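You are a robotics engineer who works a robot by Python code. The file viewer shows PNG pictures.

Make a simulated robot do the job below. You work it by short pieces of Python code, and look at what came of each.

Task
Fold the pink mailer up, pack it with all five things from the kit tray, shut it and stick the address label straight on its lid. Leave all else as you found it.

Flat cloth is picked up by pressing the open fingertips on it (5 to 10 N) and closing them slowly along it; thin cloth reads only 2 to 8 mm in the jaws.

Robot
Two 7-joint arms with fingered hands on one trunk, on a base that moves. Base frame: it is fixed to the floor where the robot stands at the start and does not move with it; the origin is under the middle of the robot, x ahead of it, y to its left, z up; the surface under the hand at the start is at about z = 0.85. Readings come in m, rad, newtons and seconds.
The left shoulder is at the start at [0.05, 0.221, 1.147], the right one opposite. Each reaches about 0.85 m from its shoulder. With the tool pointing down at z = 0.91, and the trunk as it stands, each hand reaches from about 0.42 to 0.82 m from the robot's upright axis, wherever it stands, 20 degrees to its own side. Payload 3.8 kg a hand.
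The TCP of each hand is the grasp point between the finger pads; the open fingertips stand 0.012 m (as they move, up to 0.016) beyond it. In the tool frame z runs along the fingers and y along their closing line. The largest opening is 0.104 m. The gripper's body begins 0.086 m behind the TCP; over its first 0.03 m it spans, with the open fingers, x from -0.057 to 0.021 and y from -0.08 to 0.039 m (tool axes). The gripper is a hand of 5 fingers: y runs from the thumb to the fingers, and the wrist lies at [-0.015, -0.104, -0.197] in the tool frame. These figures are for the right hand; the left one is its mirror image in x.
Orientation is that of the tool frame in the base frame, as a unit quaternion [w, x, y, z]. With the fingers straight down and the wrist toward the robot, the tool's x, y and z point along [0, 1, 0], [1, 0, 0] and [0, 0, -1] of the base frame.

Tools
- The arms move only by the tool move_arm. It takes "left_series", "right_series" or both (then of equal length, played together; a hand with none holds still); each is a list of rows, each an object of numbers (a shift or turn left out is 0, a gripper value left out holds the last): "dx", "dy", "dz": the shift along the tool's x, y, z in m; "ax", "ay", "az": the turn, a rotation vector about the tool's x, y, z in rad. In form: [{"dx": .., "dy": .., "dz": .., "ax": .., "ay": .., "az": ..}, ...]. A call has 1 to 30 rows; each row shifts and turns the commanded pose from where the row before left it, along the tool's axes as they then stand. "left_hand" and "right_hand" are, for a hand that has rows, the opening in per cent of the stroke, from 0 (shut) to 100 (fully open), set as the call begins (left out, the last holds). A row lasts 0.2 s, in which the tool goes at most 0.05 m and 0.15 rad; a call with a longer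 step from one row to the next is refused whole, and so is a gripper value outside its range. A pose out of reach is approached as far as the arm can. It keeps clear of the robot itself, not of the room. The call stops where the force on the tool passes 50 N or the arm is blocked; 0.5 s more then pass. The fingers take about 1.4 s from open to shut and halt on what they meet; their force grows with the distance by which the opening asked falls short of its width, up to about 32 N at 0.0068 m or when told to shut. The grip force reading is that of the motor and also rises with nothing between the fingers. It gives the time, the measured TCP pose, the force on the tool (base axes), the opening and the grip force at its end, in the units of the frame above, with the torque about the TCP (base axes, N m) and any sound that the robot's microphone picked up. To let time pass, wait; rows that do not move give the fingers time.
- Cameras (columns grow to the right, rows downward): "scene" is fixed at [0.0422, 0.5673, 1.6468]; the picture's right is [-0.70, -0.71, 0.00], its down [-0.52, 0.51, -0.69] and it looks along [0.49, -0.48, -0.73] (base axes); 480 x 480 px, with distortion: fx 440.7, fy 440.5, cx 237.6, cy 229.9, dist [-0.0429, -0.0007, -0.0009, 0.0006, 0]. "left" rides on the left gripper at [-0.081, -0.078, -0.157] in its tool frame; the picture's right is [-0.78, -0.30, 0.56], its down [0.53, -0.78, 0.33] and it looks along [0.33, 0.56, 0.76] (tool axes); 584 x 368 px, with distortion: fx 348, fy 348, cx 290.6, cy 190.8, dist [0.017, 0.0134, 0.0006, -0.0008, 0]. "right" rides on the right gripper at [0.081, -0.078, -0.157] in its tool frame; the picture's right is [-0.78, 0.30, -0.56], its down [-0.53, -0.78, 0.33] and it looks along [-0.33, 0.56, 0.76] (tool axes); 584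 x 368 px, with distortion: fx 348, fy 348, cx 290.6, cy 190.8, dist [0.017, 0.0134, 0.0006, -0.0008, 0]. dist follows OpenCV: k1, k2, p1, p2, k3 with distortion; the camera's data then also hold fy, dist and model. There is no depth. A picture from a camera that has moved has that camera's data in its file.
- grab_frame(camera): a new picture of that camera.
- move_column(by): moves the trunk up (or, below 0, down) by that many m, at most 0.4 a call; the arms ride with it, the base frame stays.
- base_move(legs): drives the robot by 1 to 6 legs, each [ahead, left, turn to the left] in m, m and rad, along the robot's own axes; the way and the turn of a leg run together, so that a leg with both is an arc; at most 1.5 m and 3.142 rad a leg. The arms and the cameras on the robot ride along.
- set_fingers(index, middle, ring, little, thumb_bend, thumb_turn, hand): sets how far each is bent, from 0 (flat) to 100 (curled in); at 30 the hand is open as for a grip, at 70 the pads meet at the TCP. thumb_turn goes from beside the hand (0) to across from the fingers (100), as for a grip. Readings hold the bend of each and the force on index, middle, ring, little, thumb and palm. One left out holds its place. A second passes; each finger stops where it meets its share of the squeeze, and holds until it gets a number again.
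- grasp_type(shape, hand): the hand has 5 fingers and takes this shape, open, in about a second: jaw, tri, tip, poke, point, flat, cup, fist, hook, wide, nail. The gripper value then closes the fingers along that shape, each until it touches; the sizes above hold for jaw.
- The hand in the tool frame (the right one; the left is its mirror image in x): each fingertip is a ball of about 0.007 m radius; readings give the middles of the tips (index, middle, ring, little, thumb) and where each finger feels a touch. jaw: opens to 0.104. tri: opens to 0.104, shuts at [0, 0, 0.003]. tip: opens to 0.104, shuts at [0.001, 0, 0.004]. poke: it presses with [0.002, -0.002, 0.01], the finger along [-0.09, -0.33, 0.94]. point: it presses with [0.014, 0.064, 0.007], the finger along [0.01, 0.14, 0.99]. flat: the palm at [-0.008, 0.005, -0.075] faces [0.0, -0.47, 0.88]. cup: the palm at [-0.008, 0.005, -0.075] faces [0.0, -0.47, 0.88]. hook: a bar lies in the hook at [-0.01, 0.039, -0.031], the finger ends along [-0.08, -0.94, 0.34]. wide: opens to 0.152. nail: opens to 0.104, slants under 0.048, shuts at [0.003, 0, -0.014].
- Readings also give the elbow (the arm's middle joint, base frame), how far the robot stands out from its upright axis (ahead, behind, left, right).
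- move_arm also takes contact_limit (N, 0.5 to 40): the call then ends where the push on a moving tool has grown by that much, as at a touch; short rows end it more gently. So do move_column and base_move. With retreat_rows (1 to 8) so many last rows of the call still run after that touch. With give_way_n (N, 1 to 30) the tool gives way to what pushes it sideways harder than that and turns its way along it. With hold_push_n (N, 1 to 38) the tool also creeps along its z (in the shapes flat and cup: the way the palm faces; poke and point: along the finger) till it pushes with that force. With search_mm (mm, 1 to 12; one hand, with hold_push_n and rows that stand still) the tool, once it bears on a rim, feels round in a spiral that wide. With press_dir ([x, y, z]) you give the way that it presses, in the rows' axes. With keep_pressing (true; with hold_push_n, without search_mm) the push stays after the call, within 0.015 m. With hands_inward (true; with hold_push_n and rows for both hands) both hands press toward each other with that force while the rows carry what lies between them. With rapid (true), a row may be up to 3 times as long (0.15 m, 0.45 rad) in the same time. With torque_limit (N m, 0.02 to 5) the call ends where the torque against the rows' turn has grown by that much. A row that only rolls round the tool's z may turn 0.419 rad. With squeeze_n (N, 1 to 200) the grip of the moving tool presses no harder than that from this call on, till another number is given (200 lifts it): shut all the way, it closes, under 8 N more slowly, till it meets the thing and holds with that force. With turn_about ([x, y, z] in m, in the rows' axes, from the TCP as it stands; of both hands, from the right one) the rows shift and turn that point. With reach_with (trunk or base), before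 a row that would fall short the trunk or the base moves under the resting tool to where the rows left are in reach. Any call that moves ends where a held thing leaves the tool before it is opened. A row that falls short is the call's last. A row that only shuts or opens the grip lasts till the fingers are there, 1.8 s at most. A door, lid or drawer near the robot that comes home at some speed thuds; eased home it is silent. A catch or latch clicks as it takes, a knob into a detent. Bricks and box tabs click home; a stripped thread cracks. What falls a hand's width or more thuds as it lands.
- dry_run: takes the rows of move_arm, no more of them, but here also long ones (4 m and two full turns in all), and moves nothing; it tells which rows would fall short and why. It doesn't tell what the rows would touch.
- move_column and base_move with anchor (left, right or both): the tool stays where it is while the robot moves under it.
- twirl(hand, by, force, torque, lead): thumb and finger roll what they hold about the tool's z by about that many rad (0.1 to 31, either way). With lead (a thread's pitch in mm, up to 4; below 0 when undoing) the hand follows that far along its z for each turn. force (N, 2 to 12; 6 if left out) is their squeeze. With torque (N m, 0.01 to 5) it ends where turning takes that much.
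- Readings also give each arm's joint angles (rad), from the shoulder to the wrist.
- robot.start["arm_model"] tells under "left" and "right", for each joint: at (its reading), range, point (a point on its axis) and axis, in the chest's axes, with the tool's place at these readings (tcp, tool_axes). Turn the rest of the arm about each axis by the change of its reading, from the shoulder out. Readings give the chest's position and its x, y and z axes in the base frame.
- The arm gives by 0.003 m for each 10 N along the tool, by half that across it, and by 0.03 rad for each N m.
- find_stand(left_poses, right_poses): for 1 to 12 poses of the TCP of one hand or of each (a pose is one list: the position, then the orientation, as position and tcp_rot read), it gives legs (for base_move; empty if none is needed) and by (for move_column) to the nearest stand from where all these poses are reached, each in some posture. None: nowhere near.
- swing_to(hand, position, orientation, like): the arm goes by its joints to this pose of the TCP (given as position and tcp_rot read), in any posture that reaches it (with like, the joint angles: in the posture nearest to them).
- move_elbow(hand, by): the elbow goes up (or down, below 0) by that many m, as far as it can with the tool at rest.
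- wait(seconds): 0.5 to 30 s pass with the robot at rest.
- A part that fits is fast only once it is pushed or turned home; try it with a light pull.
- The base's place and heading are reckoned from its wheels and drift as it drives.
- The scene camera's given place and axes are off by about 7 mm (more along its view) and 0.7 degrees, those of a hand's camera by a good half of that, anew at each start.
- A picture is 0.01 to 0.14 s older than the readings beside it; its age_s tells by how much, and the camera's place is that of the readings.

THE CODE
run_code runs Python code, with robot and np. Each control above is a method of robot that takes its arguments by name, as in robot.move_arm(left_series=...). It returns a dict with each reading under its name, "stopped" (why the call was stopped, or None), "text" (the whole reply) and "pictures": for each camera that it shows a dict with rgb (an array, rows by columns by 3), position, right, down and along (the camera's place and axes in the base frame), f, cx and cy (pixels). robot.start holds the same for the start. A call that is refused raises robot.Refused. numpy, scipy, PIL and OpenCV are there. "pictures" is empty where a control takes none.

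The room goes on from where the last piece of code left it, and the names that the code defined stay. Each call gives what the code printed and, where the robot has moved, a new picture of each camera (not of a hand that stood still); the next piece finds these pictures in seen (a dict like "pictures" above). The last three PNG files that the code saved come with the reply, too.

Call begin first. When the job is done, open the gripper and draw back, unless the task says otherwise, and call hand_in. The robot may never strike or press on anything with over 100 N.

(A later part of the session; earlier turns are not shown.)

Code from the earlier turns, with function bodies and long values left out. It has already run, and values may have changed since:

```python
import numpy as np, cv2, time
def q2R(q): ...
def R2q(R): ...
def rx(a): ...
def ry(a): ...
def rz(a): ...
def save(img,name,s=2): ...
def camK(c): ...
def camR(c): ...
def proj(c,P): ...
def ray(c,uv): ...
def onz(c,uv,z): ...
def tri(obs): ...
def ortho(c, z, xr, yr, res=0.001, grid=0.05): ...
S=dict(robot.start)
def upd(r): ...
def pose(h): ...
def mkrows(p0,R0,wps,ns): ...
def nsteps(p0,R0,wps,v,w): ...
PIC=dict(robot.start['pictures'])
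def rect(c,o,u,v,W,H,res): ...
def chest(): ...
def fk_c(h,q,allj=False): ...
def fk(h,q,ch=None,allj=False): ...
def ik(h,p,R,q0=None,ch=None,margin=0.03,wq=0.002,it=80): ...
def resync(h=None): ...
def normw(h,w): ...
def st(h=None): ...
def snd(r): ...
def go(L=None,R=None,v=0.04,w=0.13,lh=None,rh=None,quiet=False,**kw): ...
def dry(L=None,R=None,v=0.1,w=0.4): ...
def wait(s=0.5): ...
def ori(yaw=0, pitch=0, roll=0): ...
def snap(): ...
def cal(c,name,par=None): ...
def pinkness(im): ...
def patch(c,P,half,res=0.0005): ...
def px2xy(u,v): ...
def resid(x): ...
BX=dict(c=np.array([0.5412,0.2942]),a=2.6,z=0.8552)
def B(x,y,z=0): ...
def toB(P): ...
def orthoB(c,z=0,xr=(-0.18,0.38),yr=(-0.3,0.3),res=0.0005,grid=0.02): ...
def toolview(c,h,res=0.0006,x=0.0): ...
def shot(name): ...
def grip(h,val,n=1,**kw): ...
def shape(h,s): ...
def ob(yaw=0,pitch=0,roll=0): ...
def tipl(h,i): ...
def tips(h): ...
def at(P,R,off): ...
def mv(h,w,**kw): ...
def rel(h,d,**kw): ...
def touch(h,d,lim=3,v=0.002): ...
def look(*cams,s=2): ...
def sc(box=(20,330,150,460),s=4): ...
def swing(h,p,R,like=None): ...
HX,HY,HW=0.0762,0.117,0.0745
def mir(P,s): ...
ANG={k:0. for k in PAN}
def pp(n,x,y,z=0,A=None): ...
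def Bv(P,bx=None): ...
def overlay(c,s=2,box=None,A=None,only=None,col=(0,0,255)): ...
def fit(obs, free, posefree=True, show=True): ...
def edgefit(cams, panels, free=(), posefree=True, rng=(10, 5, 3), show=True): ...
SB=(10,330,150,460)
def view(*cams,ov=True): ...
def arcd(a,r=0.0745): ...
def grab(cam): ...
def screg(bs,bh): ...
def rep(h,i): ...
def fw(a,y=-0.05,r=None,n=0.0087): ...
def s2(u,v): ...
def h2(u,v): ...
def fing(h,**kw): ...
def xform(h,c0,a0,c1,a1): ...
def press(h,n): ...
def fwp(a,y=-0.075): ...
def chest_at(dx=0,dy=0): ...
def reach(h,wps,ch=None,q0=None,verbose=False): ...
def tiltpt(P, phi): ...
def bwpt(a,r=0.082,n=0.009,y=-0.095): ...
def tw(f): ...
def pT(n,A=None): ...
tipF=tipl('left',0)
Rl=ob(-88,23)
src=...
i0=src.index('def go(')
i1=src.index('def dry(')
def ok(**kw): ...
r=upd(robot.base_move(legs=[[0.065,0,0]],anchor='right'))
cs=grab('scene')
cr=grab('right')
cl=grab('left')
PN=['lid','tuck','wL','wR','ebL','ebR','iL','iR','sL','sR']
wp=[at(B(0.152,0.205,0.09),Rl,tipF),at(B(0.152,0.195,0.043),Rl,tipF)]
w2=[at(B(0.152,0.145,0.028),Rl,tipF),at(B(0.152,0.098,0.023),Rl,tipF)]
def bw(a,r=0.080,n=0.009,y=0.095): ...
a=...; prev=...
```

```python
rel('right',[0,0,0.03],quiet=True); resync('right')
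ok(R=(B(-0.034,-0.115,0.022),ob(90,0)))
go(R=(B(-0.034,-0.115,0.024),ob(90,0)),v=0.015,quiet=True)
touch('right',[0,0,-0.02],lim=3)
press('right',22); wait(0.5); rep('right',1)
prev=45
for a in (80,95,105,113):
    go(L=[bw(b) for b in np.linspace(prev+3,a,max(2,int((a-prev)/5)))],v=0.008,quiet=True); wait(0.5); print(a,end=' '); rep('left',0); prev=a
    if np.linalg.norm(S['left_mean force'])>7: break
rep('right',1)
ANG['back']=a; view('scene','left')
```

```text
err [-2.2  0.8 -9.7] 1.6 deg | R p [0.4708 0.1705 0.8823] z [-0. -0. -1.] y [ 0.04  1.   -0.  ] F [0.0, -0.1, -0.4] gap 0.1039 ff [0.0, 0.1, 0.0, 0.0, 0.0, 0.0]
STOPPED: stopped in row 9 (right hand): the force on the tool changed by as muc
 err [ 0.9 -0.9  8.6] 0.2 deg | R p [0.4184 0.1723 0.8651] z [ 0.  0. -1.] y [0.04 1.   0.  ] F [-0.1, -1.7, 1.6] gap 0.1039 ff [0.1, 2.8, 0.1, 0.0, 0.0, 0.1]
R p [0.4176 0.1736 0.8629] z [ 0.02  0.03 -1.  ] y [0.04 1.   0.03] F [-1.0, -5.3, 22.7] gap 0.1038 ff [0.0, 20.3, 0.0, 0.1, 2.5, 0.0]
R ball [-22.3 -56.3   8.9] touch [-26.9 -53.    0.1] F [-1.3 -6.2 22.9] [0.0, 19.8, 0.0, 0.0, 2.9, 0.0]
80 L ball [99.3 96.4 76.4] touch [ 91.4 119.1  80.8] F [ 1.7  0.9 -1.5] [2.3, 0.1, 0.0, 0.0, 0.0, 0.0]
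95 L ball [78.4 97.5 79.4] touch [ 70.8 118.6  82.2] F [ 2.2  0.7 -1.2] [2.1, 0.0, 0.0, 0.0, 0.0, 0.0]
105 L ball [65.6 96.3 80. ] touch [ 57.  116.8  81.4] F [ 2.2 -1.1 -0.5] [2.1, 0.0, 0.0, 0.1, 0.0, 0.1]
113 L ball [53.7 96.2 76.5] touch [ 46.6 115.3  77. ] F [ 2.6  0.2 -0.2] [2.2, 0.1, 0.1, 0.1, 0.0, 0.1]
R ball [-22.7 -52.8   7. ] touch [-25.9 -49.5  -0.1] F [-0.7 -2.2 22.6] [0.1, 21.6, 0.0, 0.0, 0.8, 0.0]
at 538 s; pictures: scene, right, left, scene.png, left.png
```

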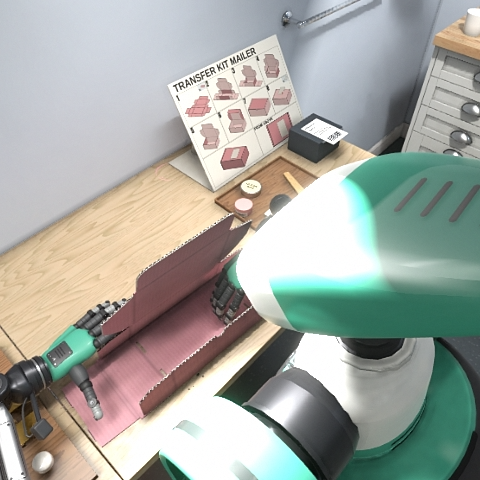

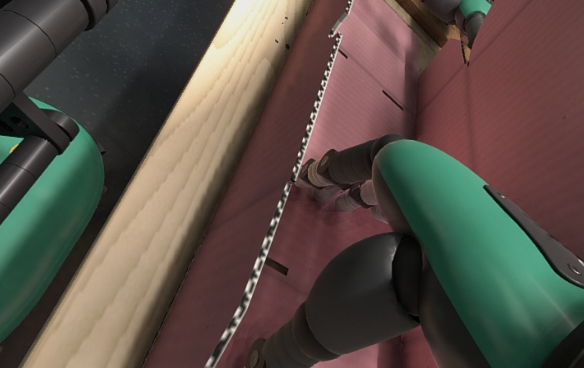

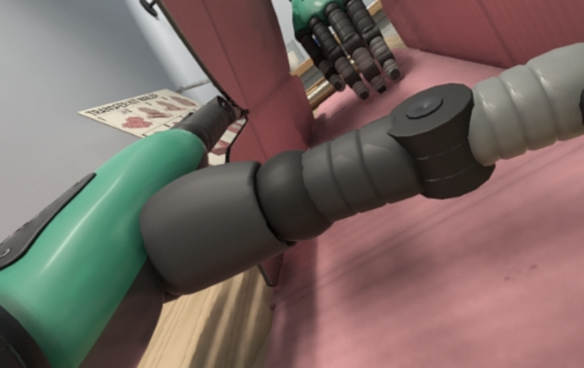

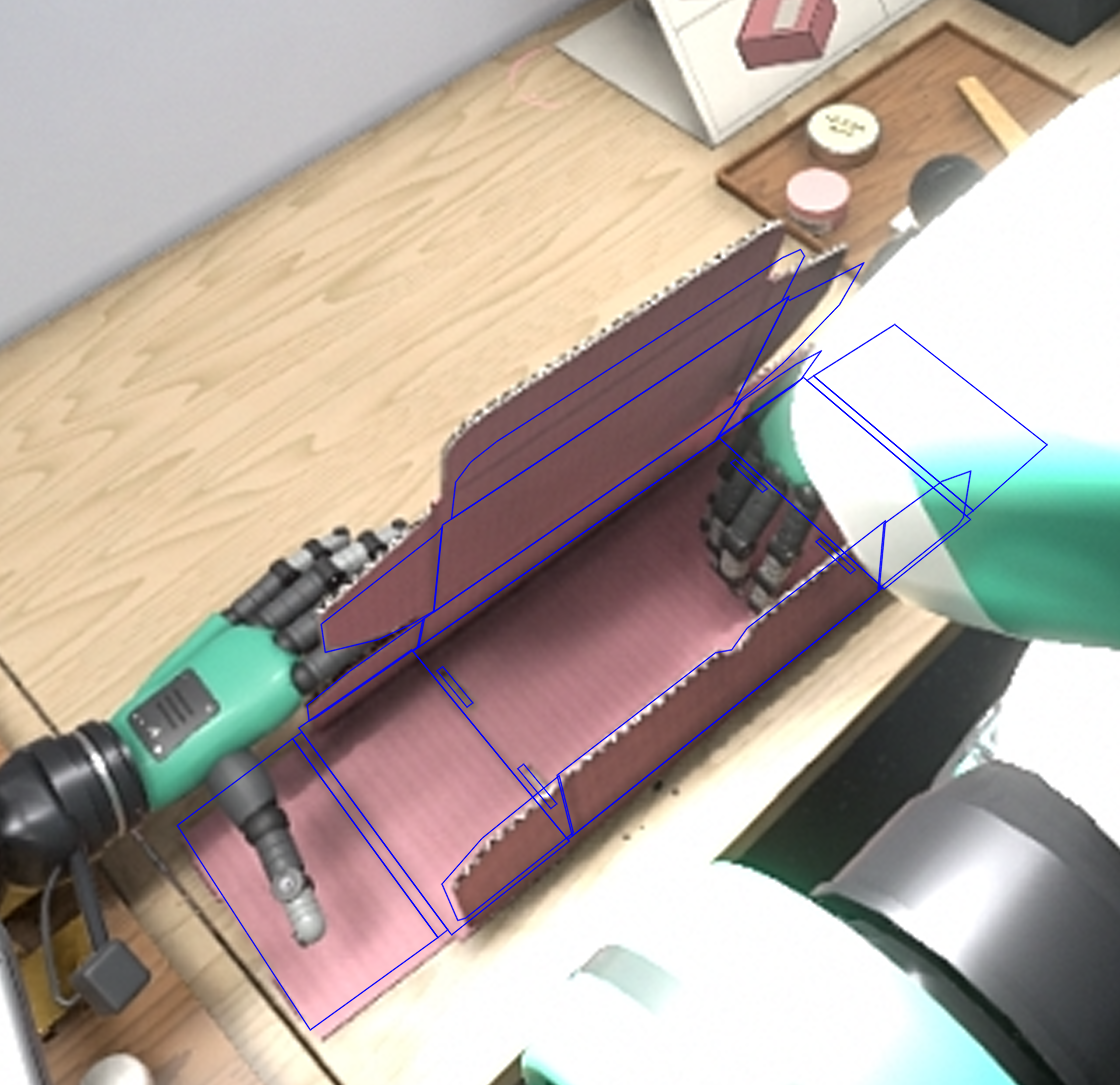

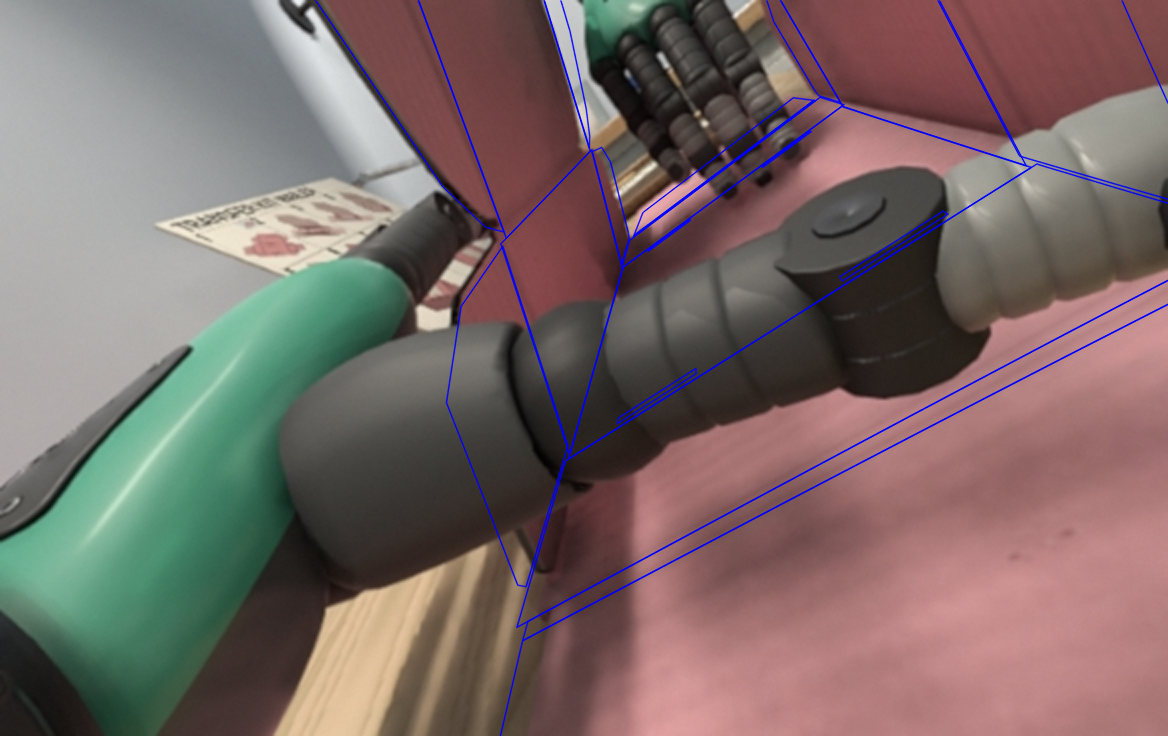

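```python
for a in (122,130,137):
    go(L=[bw(b) for b in np.linspace(prev+3,a,2)],v=0.006,quiet=True); wait(0.5); print(a,end=' '); rep('left',0); rep('right',1); prev=a
    if np.linalg.norm(S['left_mean force'])>8: break
ANG['back']=a-8; save(overlay(grab('scene'),3.5,SB),'a.png',1); save(overlay(grab('left'),2),'b.png',1)
go(L=[bw(b) for b in np.linspace(a,72,12)],v=0.008,quiet=True); wait(1); rep('left',0)
ANG['back']=88; view('scene')
```

```text
122 L ball [44.2 97.9 74. ] touch [ 37.8 118.1  73.7] F [4.2 0.2 0.4] [3.5, 0.1, 0.0, 0.0, 0.0, 0.0]
R ball [-21.9 -53.3   6.9] touch [-25.6 -49.2  -0.3] F [-1.8 -1.7 21.8] [0.0, 20.8, 0.1, 0.0, 0.6, 0.1]
130 L ball [36.5 98.7 69.9] touch [ 29.3 116.9  70.9] F [5.3 1.3 2.2] [5.7, 0.0, 0.0, 0.1, 0.0, 0.0]
R ball [-23.1 -51.8   7.8] touch [-26.8 -50.4   0.9] F [-2.3 -1.5 21.1] [0.1, 22.0, 0.1, 0.0, 0.5, 1.2]
137 L ball [32.1 99.8 68.7] touch [ 24.4 117.6  68.7] F [5.8 1.8 4. ] [7.3, 0.0, 0.0, 0.0, 0.0, 0.0]
R ball [-23.7 -51.8   6.5] touch [-28.3 -48.4  -0.5] F [-4.4 -1.6 21.2] [0.0, 22.0, 0.0, 0.0, 0.8, 2.2]
L ball [105.8  96.3  75. ] touch None F [0.1 0.1 0. ] [0.0, 0.0, 0.1, 0.0, 0.1, 0.0]
at 548 s; pictures: scene, left, a.png, b.png, scene.png
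```

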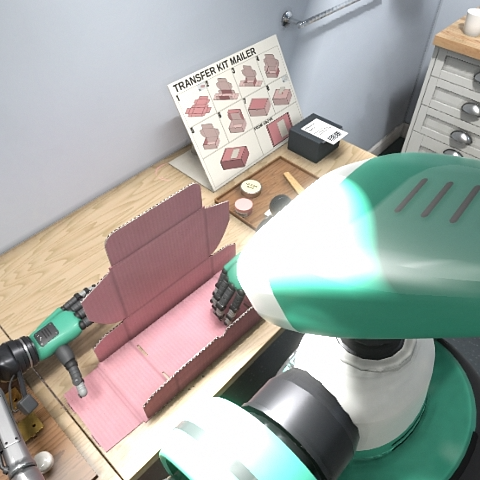

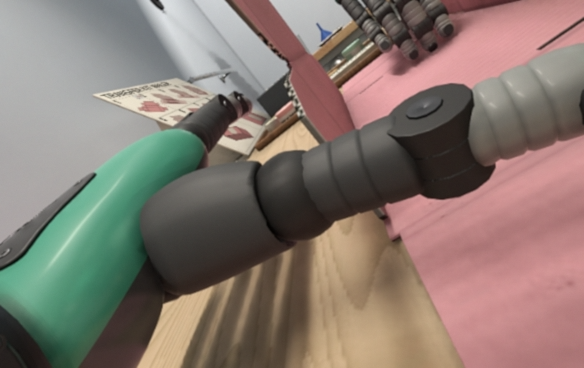

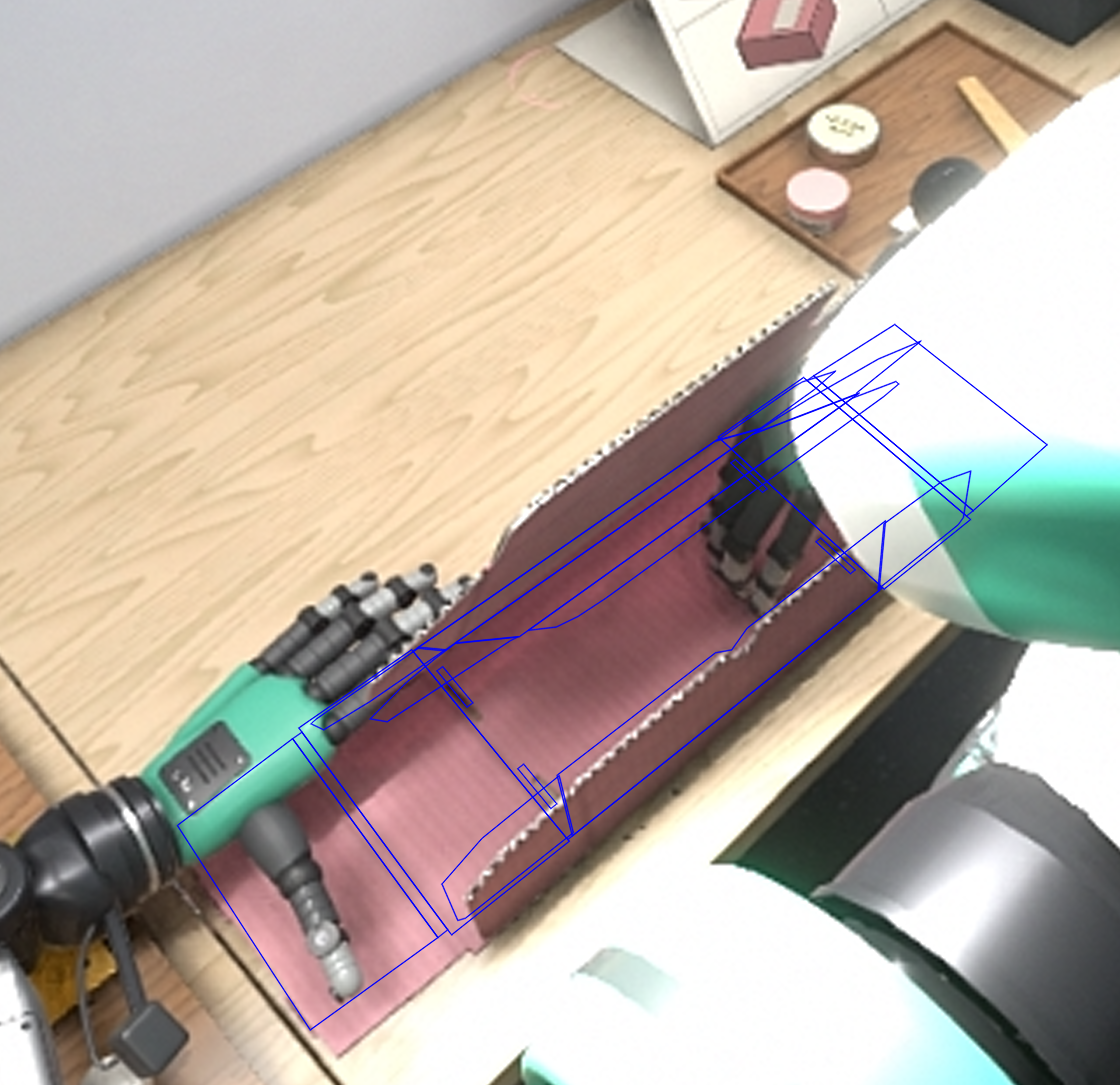

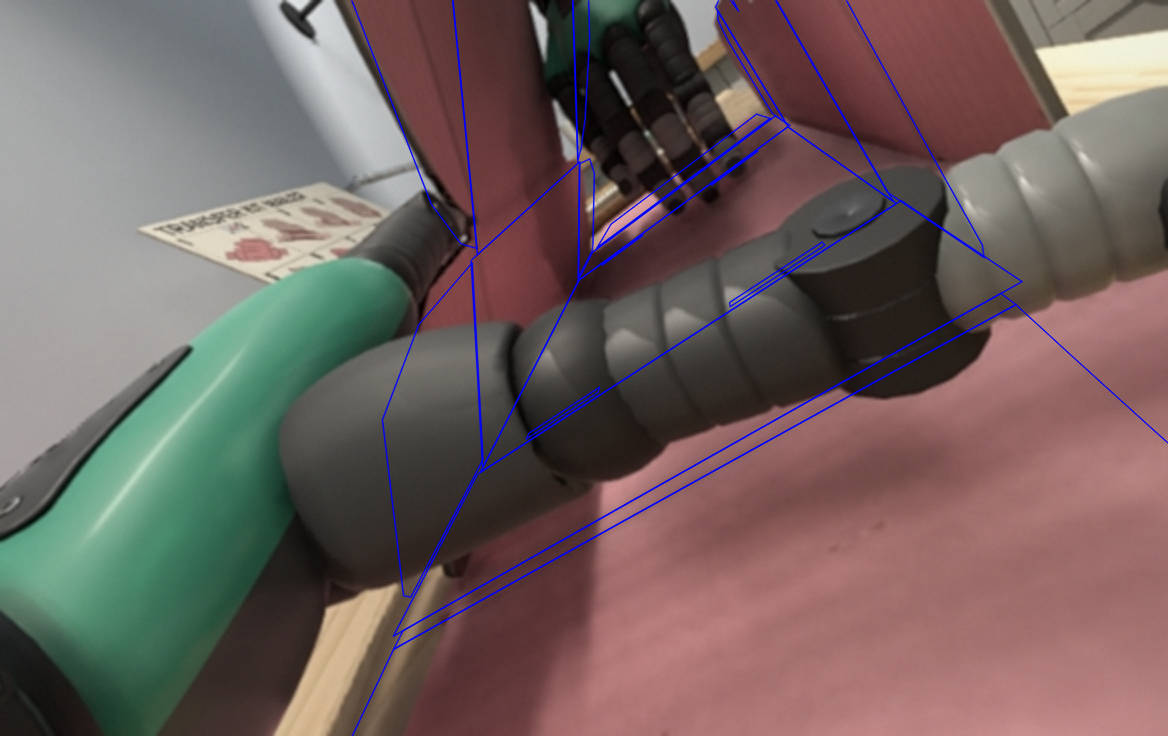

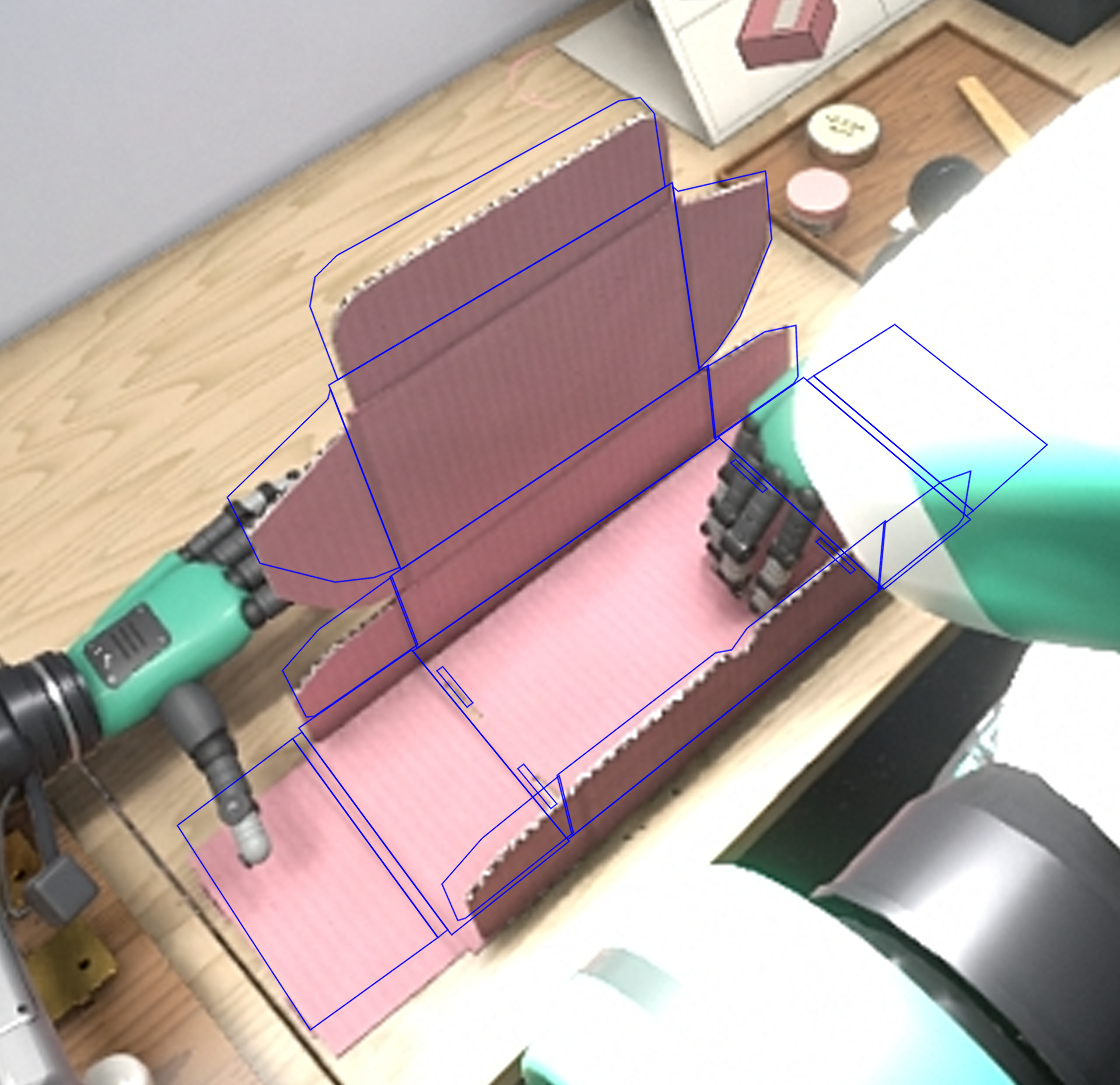

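```python
go(L=[at(B(0.11,0.23,0.08),ob(-89,30),tipF),at(B(0.02,0.25,0.13),ob(-85,15),tipF)],quiet=True)
shape('left','poke'); fing('left',index=0); wait(2.0); print(S['left_fingertips'],S['left_bend'])
r=upd(robot.base_move(legs=[[-0.085,0,0]],anchor='right')); print(r['stopped'],S['robot x, y, heading']); resync()
tipP=tipl('left',0)
go(L=at(B(-0.02,0.21,0.15),ob(-80,0),tipP),quiet=True); wait(0.5); rep('right',1)
BX.update(c=np.array([0.452,0.2866]),a=0.2)
view('left','right','scene')
```

```text
[[-0.0043, -0.0201, -0.0072], [0.009, -0.004, -0.0442], [0.0245, -0.007, -0.0547], [0.0368, -0.0085, -0.0616], [-0.0141, 0.009, -0.0341]] [78.0, 91.0, 95.0, 96.0, 100.0, 89.0]
None [-0.0023, 0.2785, 0.031]
R ball [-22.7 -51.8   6.9] touch [-26.4 -47.9  -0.6] F [-6.5  0.1 21.8] [0.0, 18.1, 0.0, 0.1, 3.7, 0.1]
at 562 s; pictures: scene, right, left, left.png, right.png, scene.png
```

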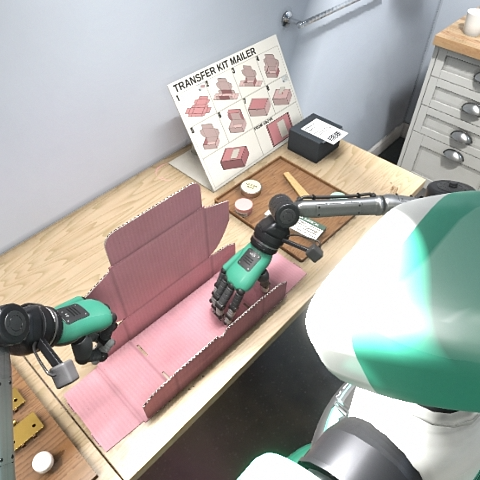

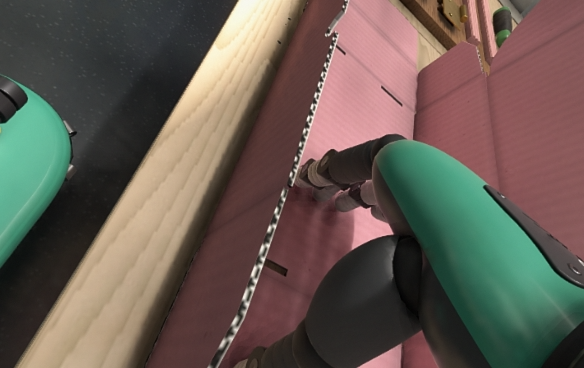

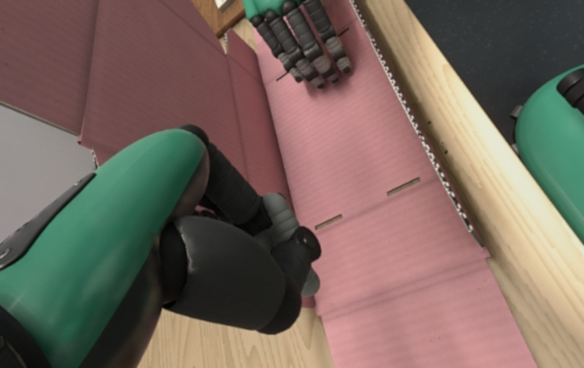

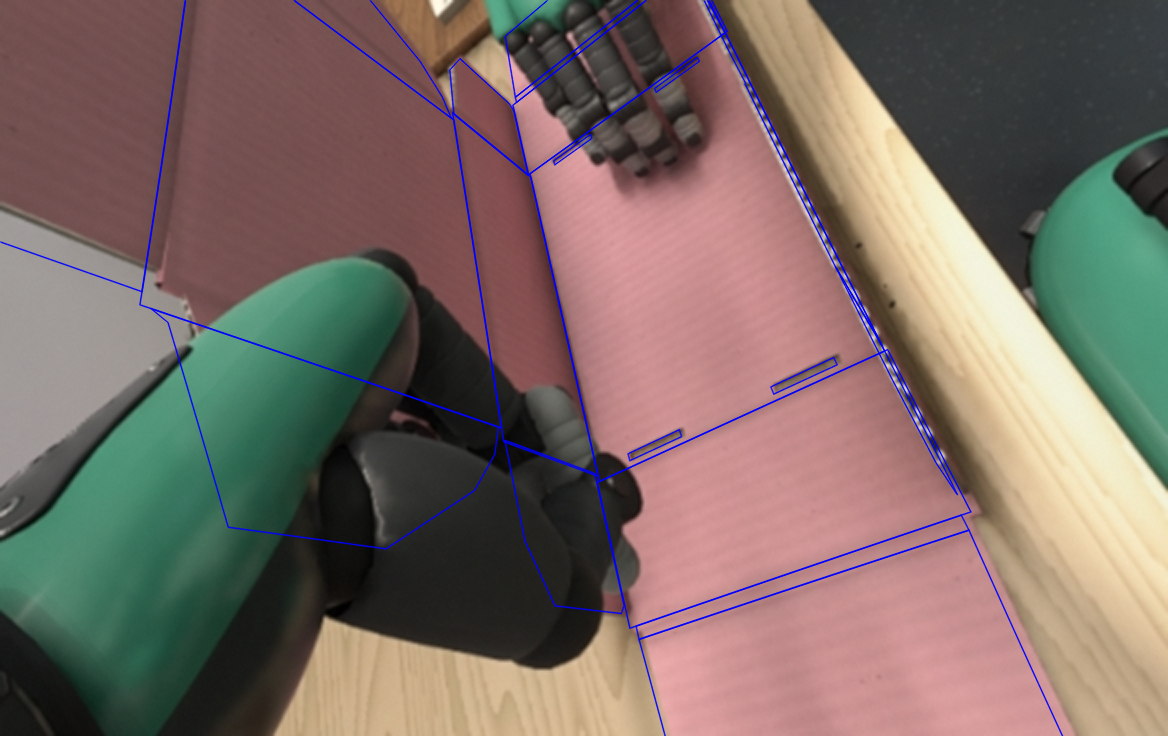

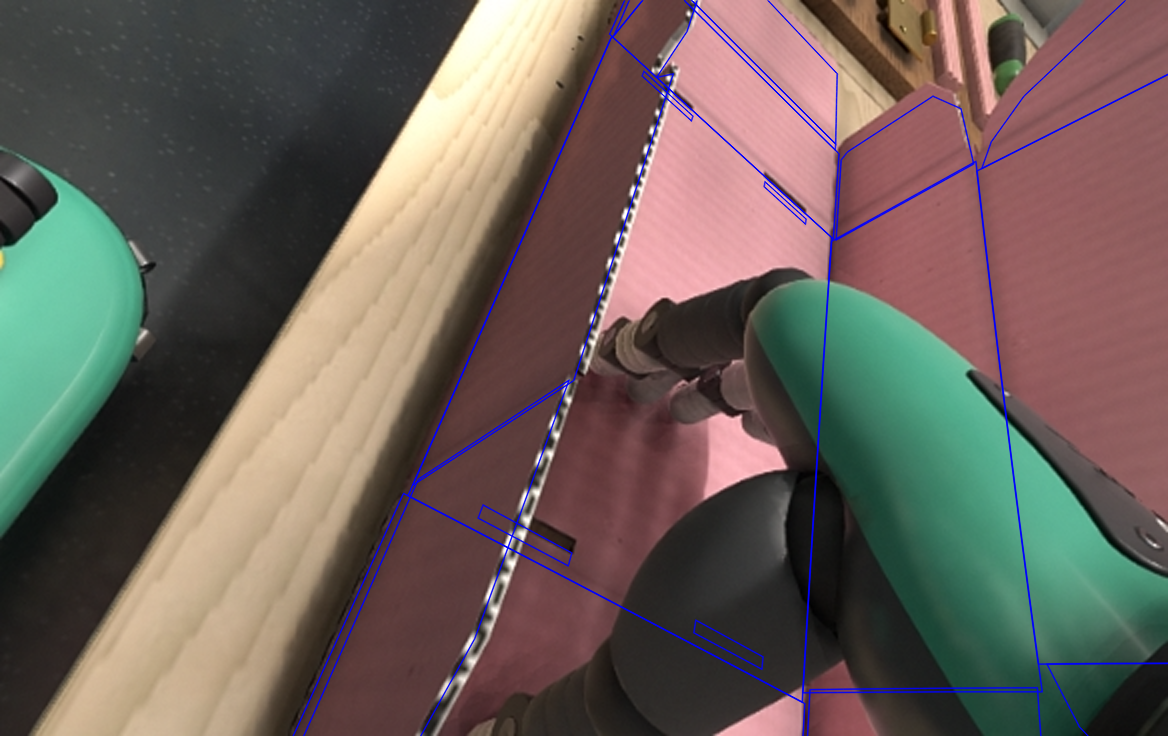

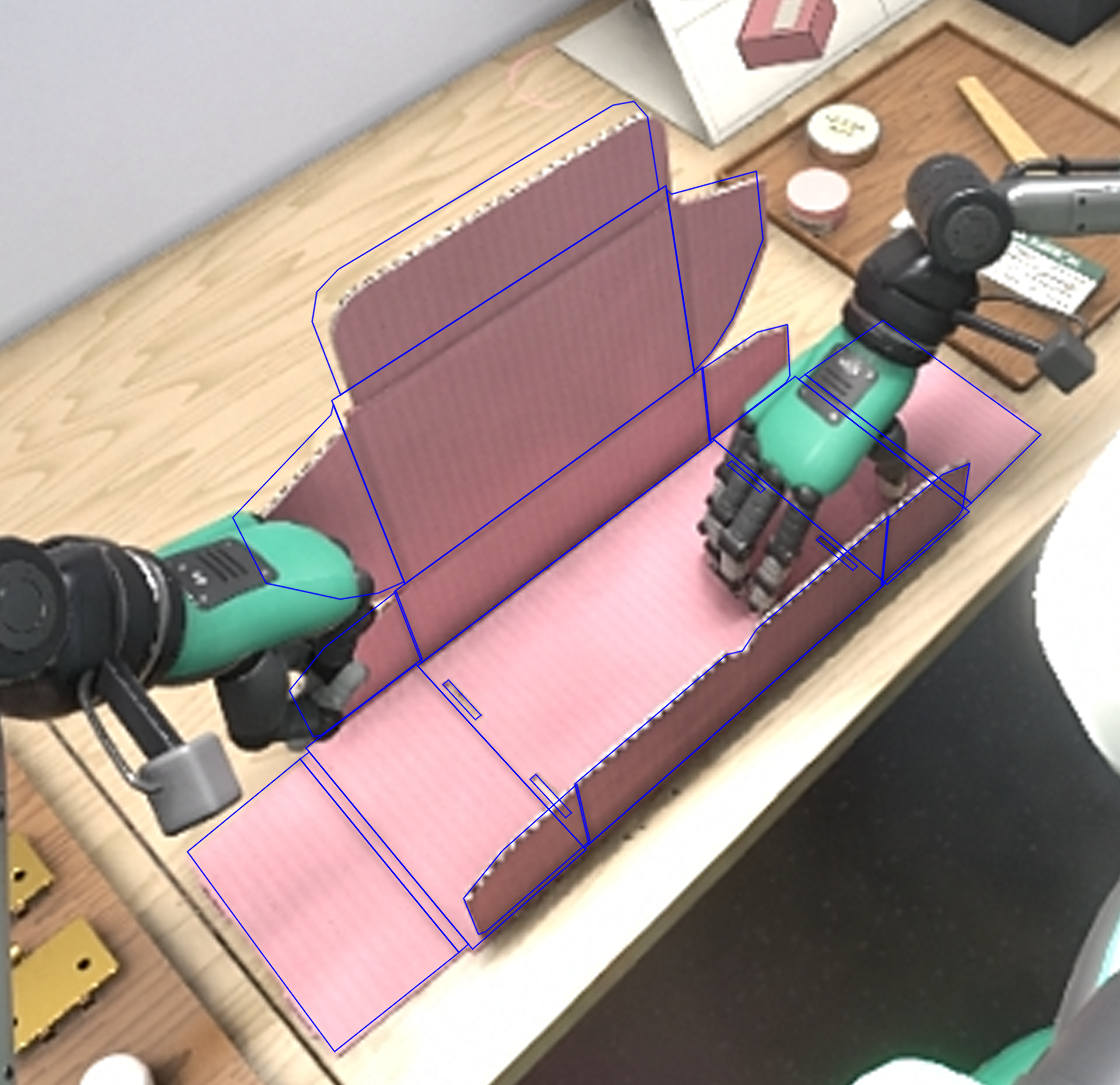

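```python
cs=PIC['scene']; cl=PIC['left']
fit([(cs,'lid',.3,.107,*s2(351,417)),(cs,'lid',.3,-.107,*s2(673,197)),(cs,'lid',.15,-.107,*s2(700,372)),(cl,'lid',.3,.107,*h2(157,286)),(cl,'lid',.15,-.107,*h2(451,119)),(cl,'base',HX,-HY,*h2(528,176)),(cl,'base',.056,.1115,*h2(630,458)),(cl,'base',-.056,.1115,*h2(837,358)),(cs,'iL',.0705,.271,*s2(192,856)),(cs,'iL',-.0705,.271,*s2(338,1056)),(cs,'efL',-.132,.186,*s2(468,900)),(cs,'efR',-.132,-.186,*s2(968,463))],['front','back','lid'])
go(L=(B(-0.02,0.27,0.15),ob(-80,0)),quiet=True)
def pointer(h):
    shape(h,'jaw'); wait(1.0); shape(h,'poke'); wait(1.5); fing(h,index=0); wait(1.5); print(S[h+'_fingertips'],S[h+'_bend'])
pointer('left')
```

```text
BX {'c': array([0.4521, 0.2863]), 'a': np.float64(0.7996419935676204), 'z': 0.8525} {'front': np.float64(88.1), 'back': np.float64(89.0), 'lid': np.float64(-0.0)} res [2.4 1.3 1.9 1.3 1.3 0.6 0.8 0.2 0.9 0.7 0.1 0.6]
[[-0.0087, 0.0638, -0.0003], [0.0095, -0.0029, -0.0469], [0.0254, -0.0071, -0.0551], [0.0366, -0.0074, -0.0624], [-0.0063, -0.0034, -0.0407]] [26.0, 93.0, 95.0, 96.0, 100.0, 100.0]
at 574 s; pictures: scene, left
```

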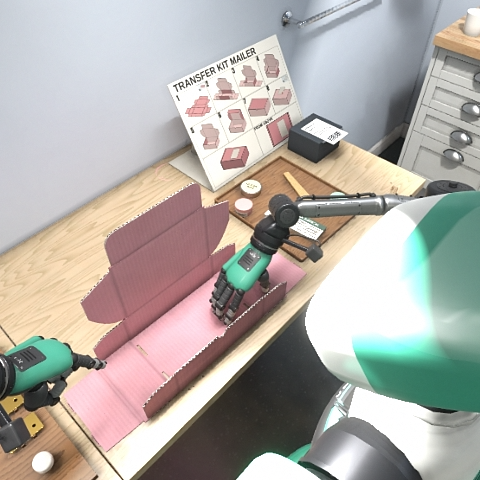

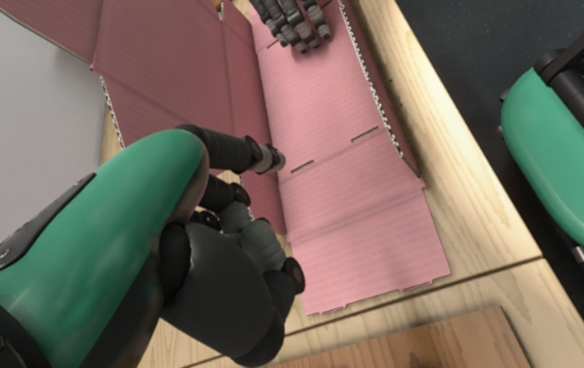

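```python
fing('left',index=0); fing('left',index=0); print(S['left_fingertips'],S['left_bend'])
def pointer(h):
    shape(h,'jaw'); wait(0.5); shape(h,'poke'); wait(1.0); fing(h,index=0); fing(h,index=0); fing(h,index=0); print(S[h+'_fingertips'],S[h+'_bend'])
tipP=tipl('left',0)
def ear(fb,s,a,tip,r=0.052,n=0.009,z=0.048,pitch=17,yaw=88):
    # fb=-1 front, +1 back; s=+1 left
    aa=np.radians(a)
    x=fb*(HX+0.001-r*np.sin(aa)+n*np.cos(aa)); y=s*(0.113+r*np.cos(aa)+n*np.sin(aa))
    return at(B(x,y,z),ob(-s*yaw,pitch),tip)
wp=[at(B(-0.10,0.21,0.11),ob(-88,17),tipP),ear(-1,1,-15,tipP)]
ok(L=wp+[ear(-1,1,a,tipP) for a in (30,60,90,122)])
go(L=wp,v=0.025,quiet=True); wait(0.5); rep('left',0)
prev=-15
for a in (30,60,90,122):
    go(L=[ear(-1,1,b,tipP) for b in np.linspace(prev+7,a,5)],v=0.008,quiet=True); wait(0.5); print(a,end=' '); rep('left',0); prev=a
    if np.linalg.norm(S['left_mean force'])>6: break
ANG['efL']=a; save(overlay(grab('scene'),3.5,SB),'a.png',1)
go(L=[ear(-1,1,b,tipP) for b in np.linspace(a,55,8)],v=0.008,quiet=True); wait(0.5); rep('left',0)
ANG['efL']=85; view('right')
```

```text
[[-0.0121, 0.096, -0.0244], [0.0095, -0.0029, -0.0469], [0.0254, -0.0071, -0.0551], [0.0366, -0.0074, -0.0624], [-0.0056, -0.0037, -0.0414]] [0.0, 93.0, 95.0, 96.0, 100.0, 100.0]
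L ball [-98.9 161.1  47.3] touch None F [-0.2  0.2  0.2] [0.1, 0.1, 0.0, 0.1, 0.1, 0.0]
30 L ball [-59.8 157.   57.5] touch [-54.  156.6  57. ] F [-1.1  0.4  0. ] [1.5, 0.0, 0.0, 0.1, 0.0, 0.0]
60 L ball [-38.7 148.9  52.7] touch [-33.7 147.9  51.2] F [-3.2  4.1  3.2] [4.0, 0.1, 0.1, 0.0, 0.0, 0.1]
L ball [-42.5 149.2  48.7] touch [-36.8 147.1  46.7] F [-2.6  0.3  0.3] [2.0, 0.0, 0.0, 0.0, 0.0, 0.0]
at 590 s; pictures: scene, right, left, a.png, right.png
```

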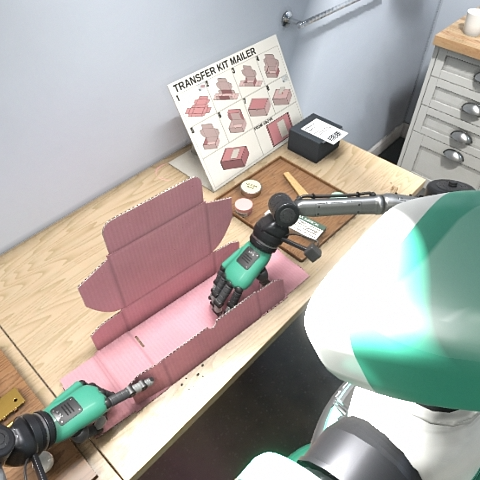

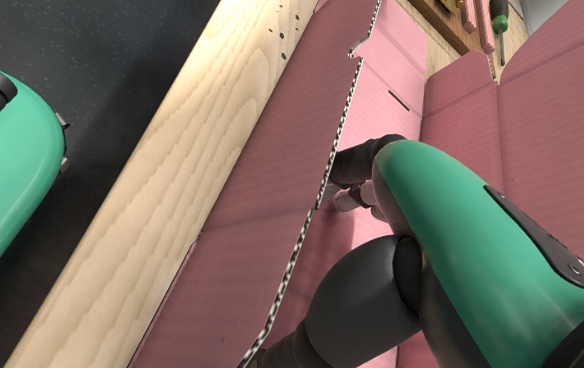

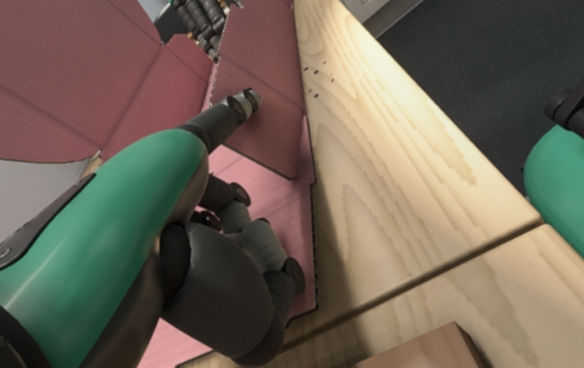

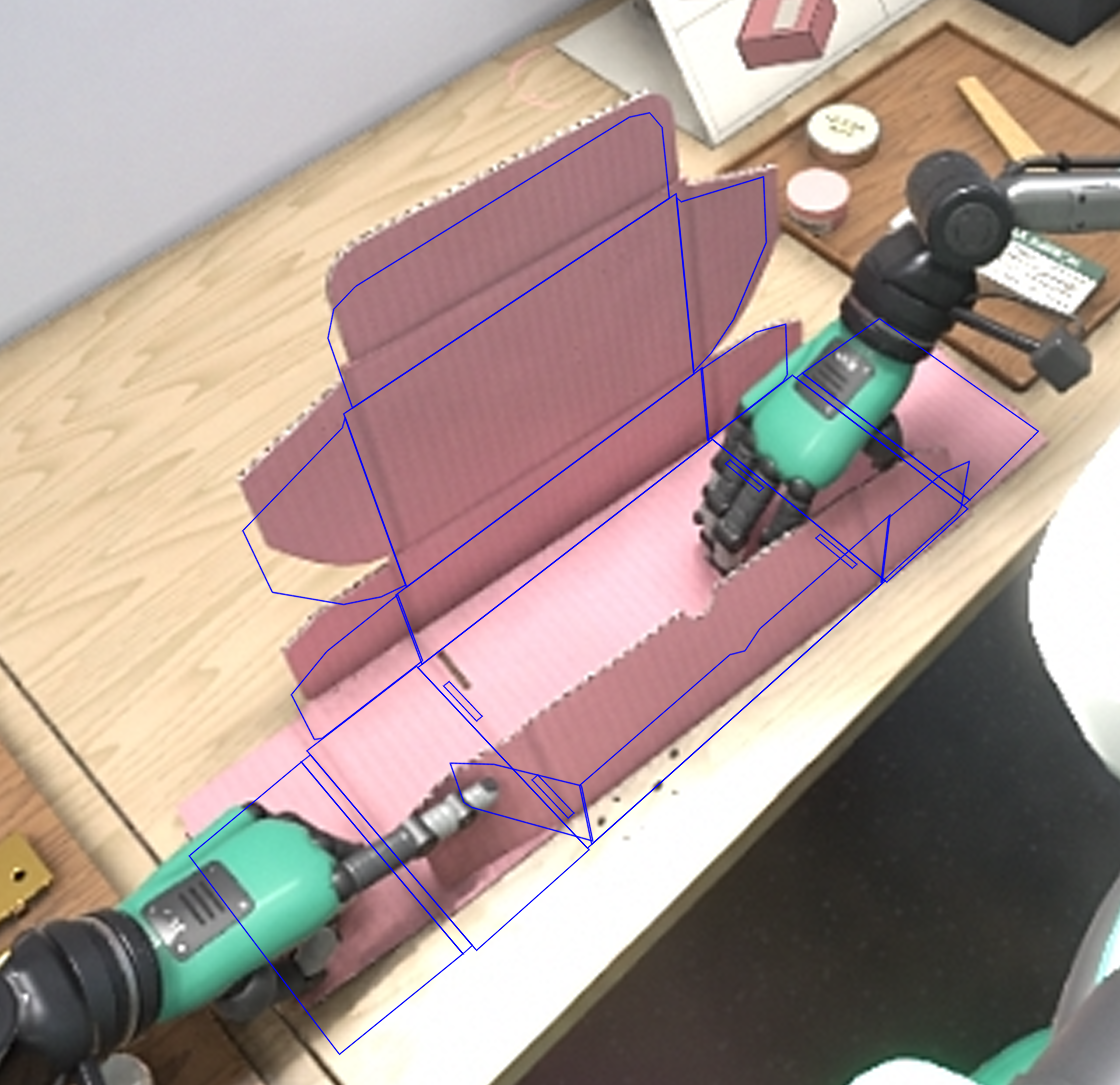

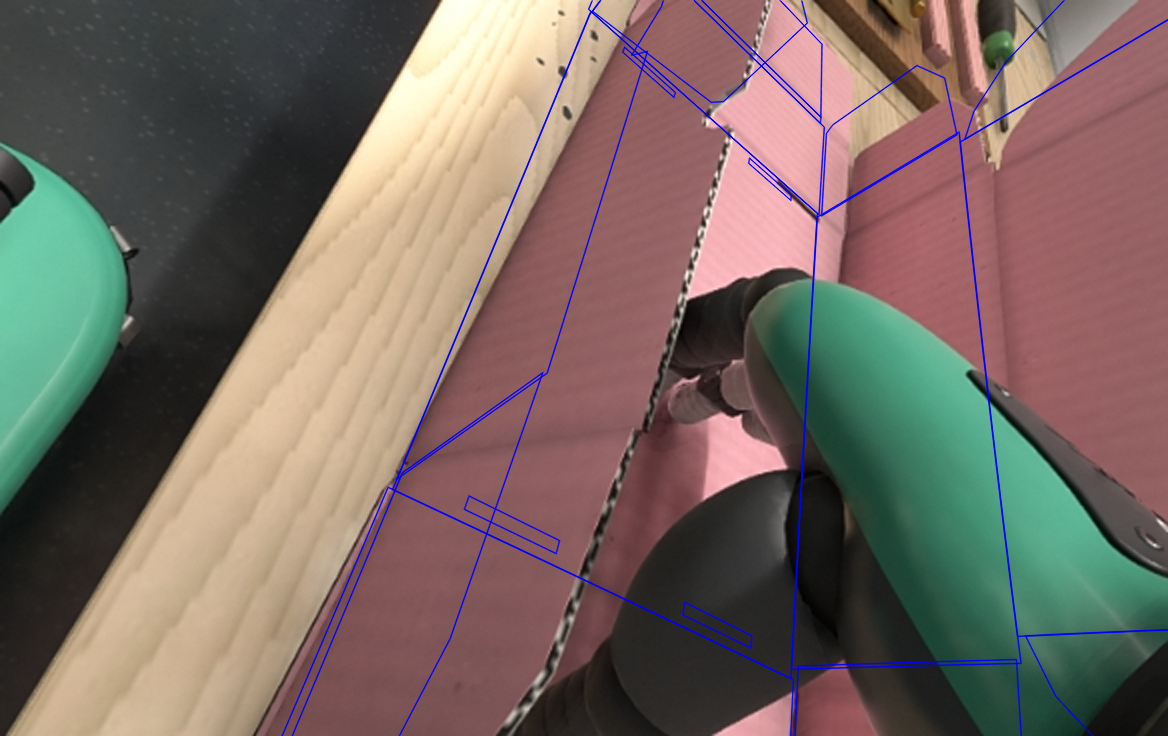

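```python
ANG['efL']=0
go(L=[at(B(-0.07,0.165,0.048),ob(-88,17),tipP),at(B(-0.105,0.17,0.05),ob(-88,17),tipP),at(B(-0.105,0.22,0.12),ob(-80,5),tipP)],v=0.01,quiet=True)
rel('right',[0.005,0,0.03],quiet=True); resync('right')
go(R=(B(-0.03,-0.13,0.13),ob(75,0)),L=at(B(-0.05,0.19,0.15),ob(-70,0),tipP),quiet=True); wait(0.5)
view('left','right','scene')
```

```text
err [ 2.1 -3.5 -9.2] 1.7 deg | R p [0.4259 0.1736 0.8819] z [ 0.    0.01 -1.  ] y [0.04 1.   0.01] F [-0.8, -0.2, -0.2] gap 0.1028 ff [0.1, 0.1, 0.0, 0.0, 0.0, 0.0]
at 600 s; pictures: scene, right, left, left.png, right.png, scene.png
```

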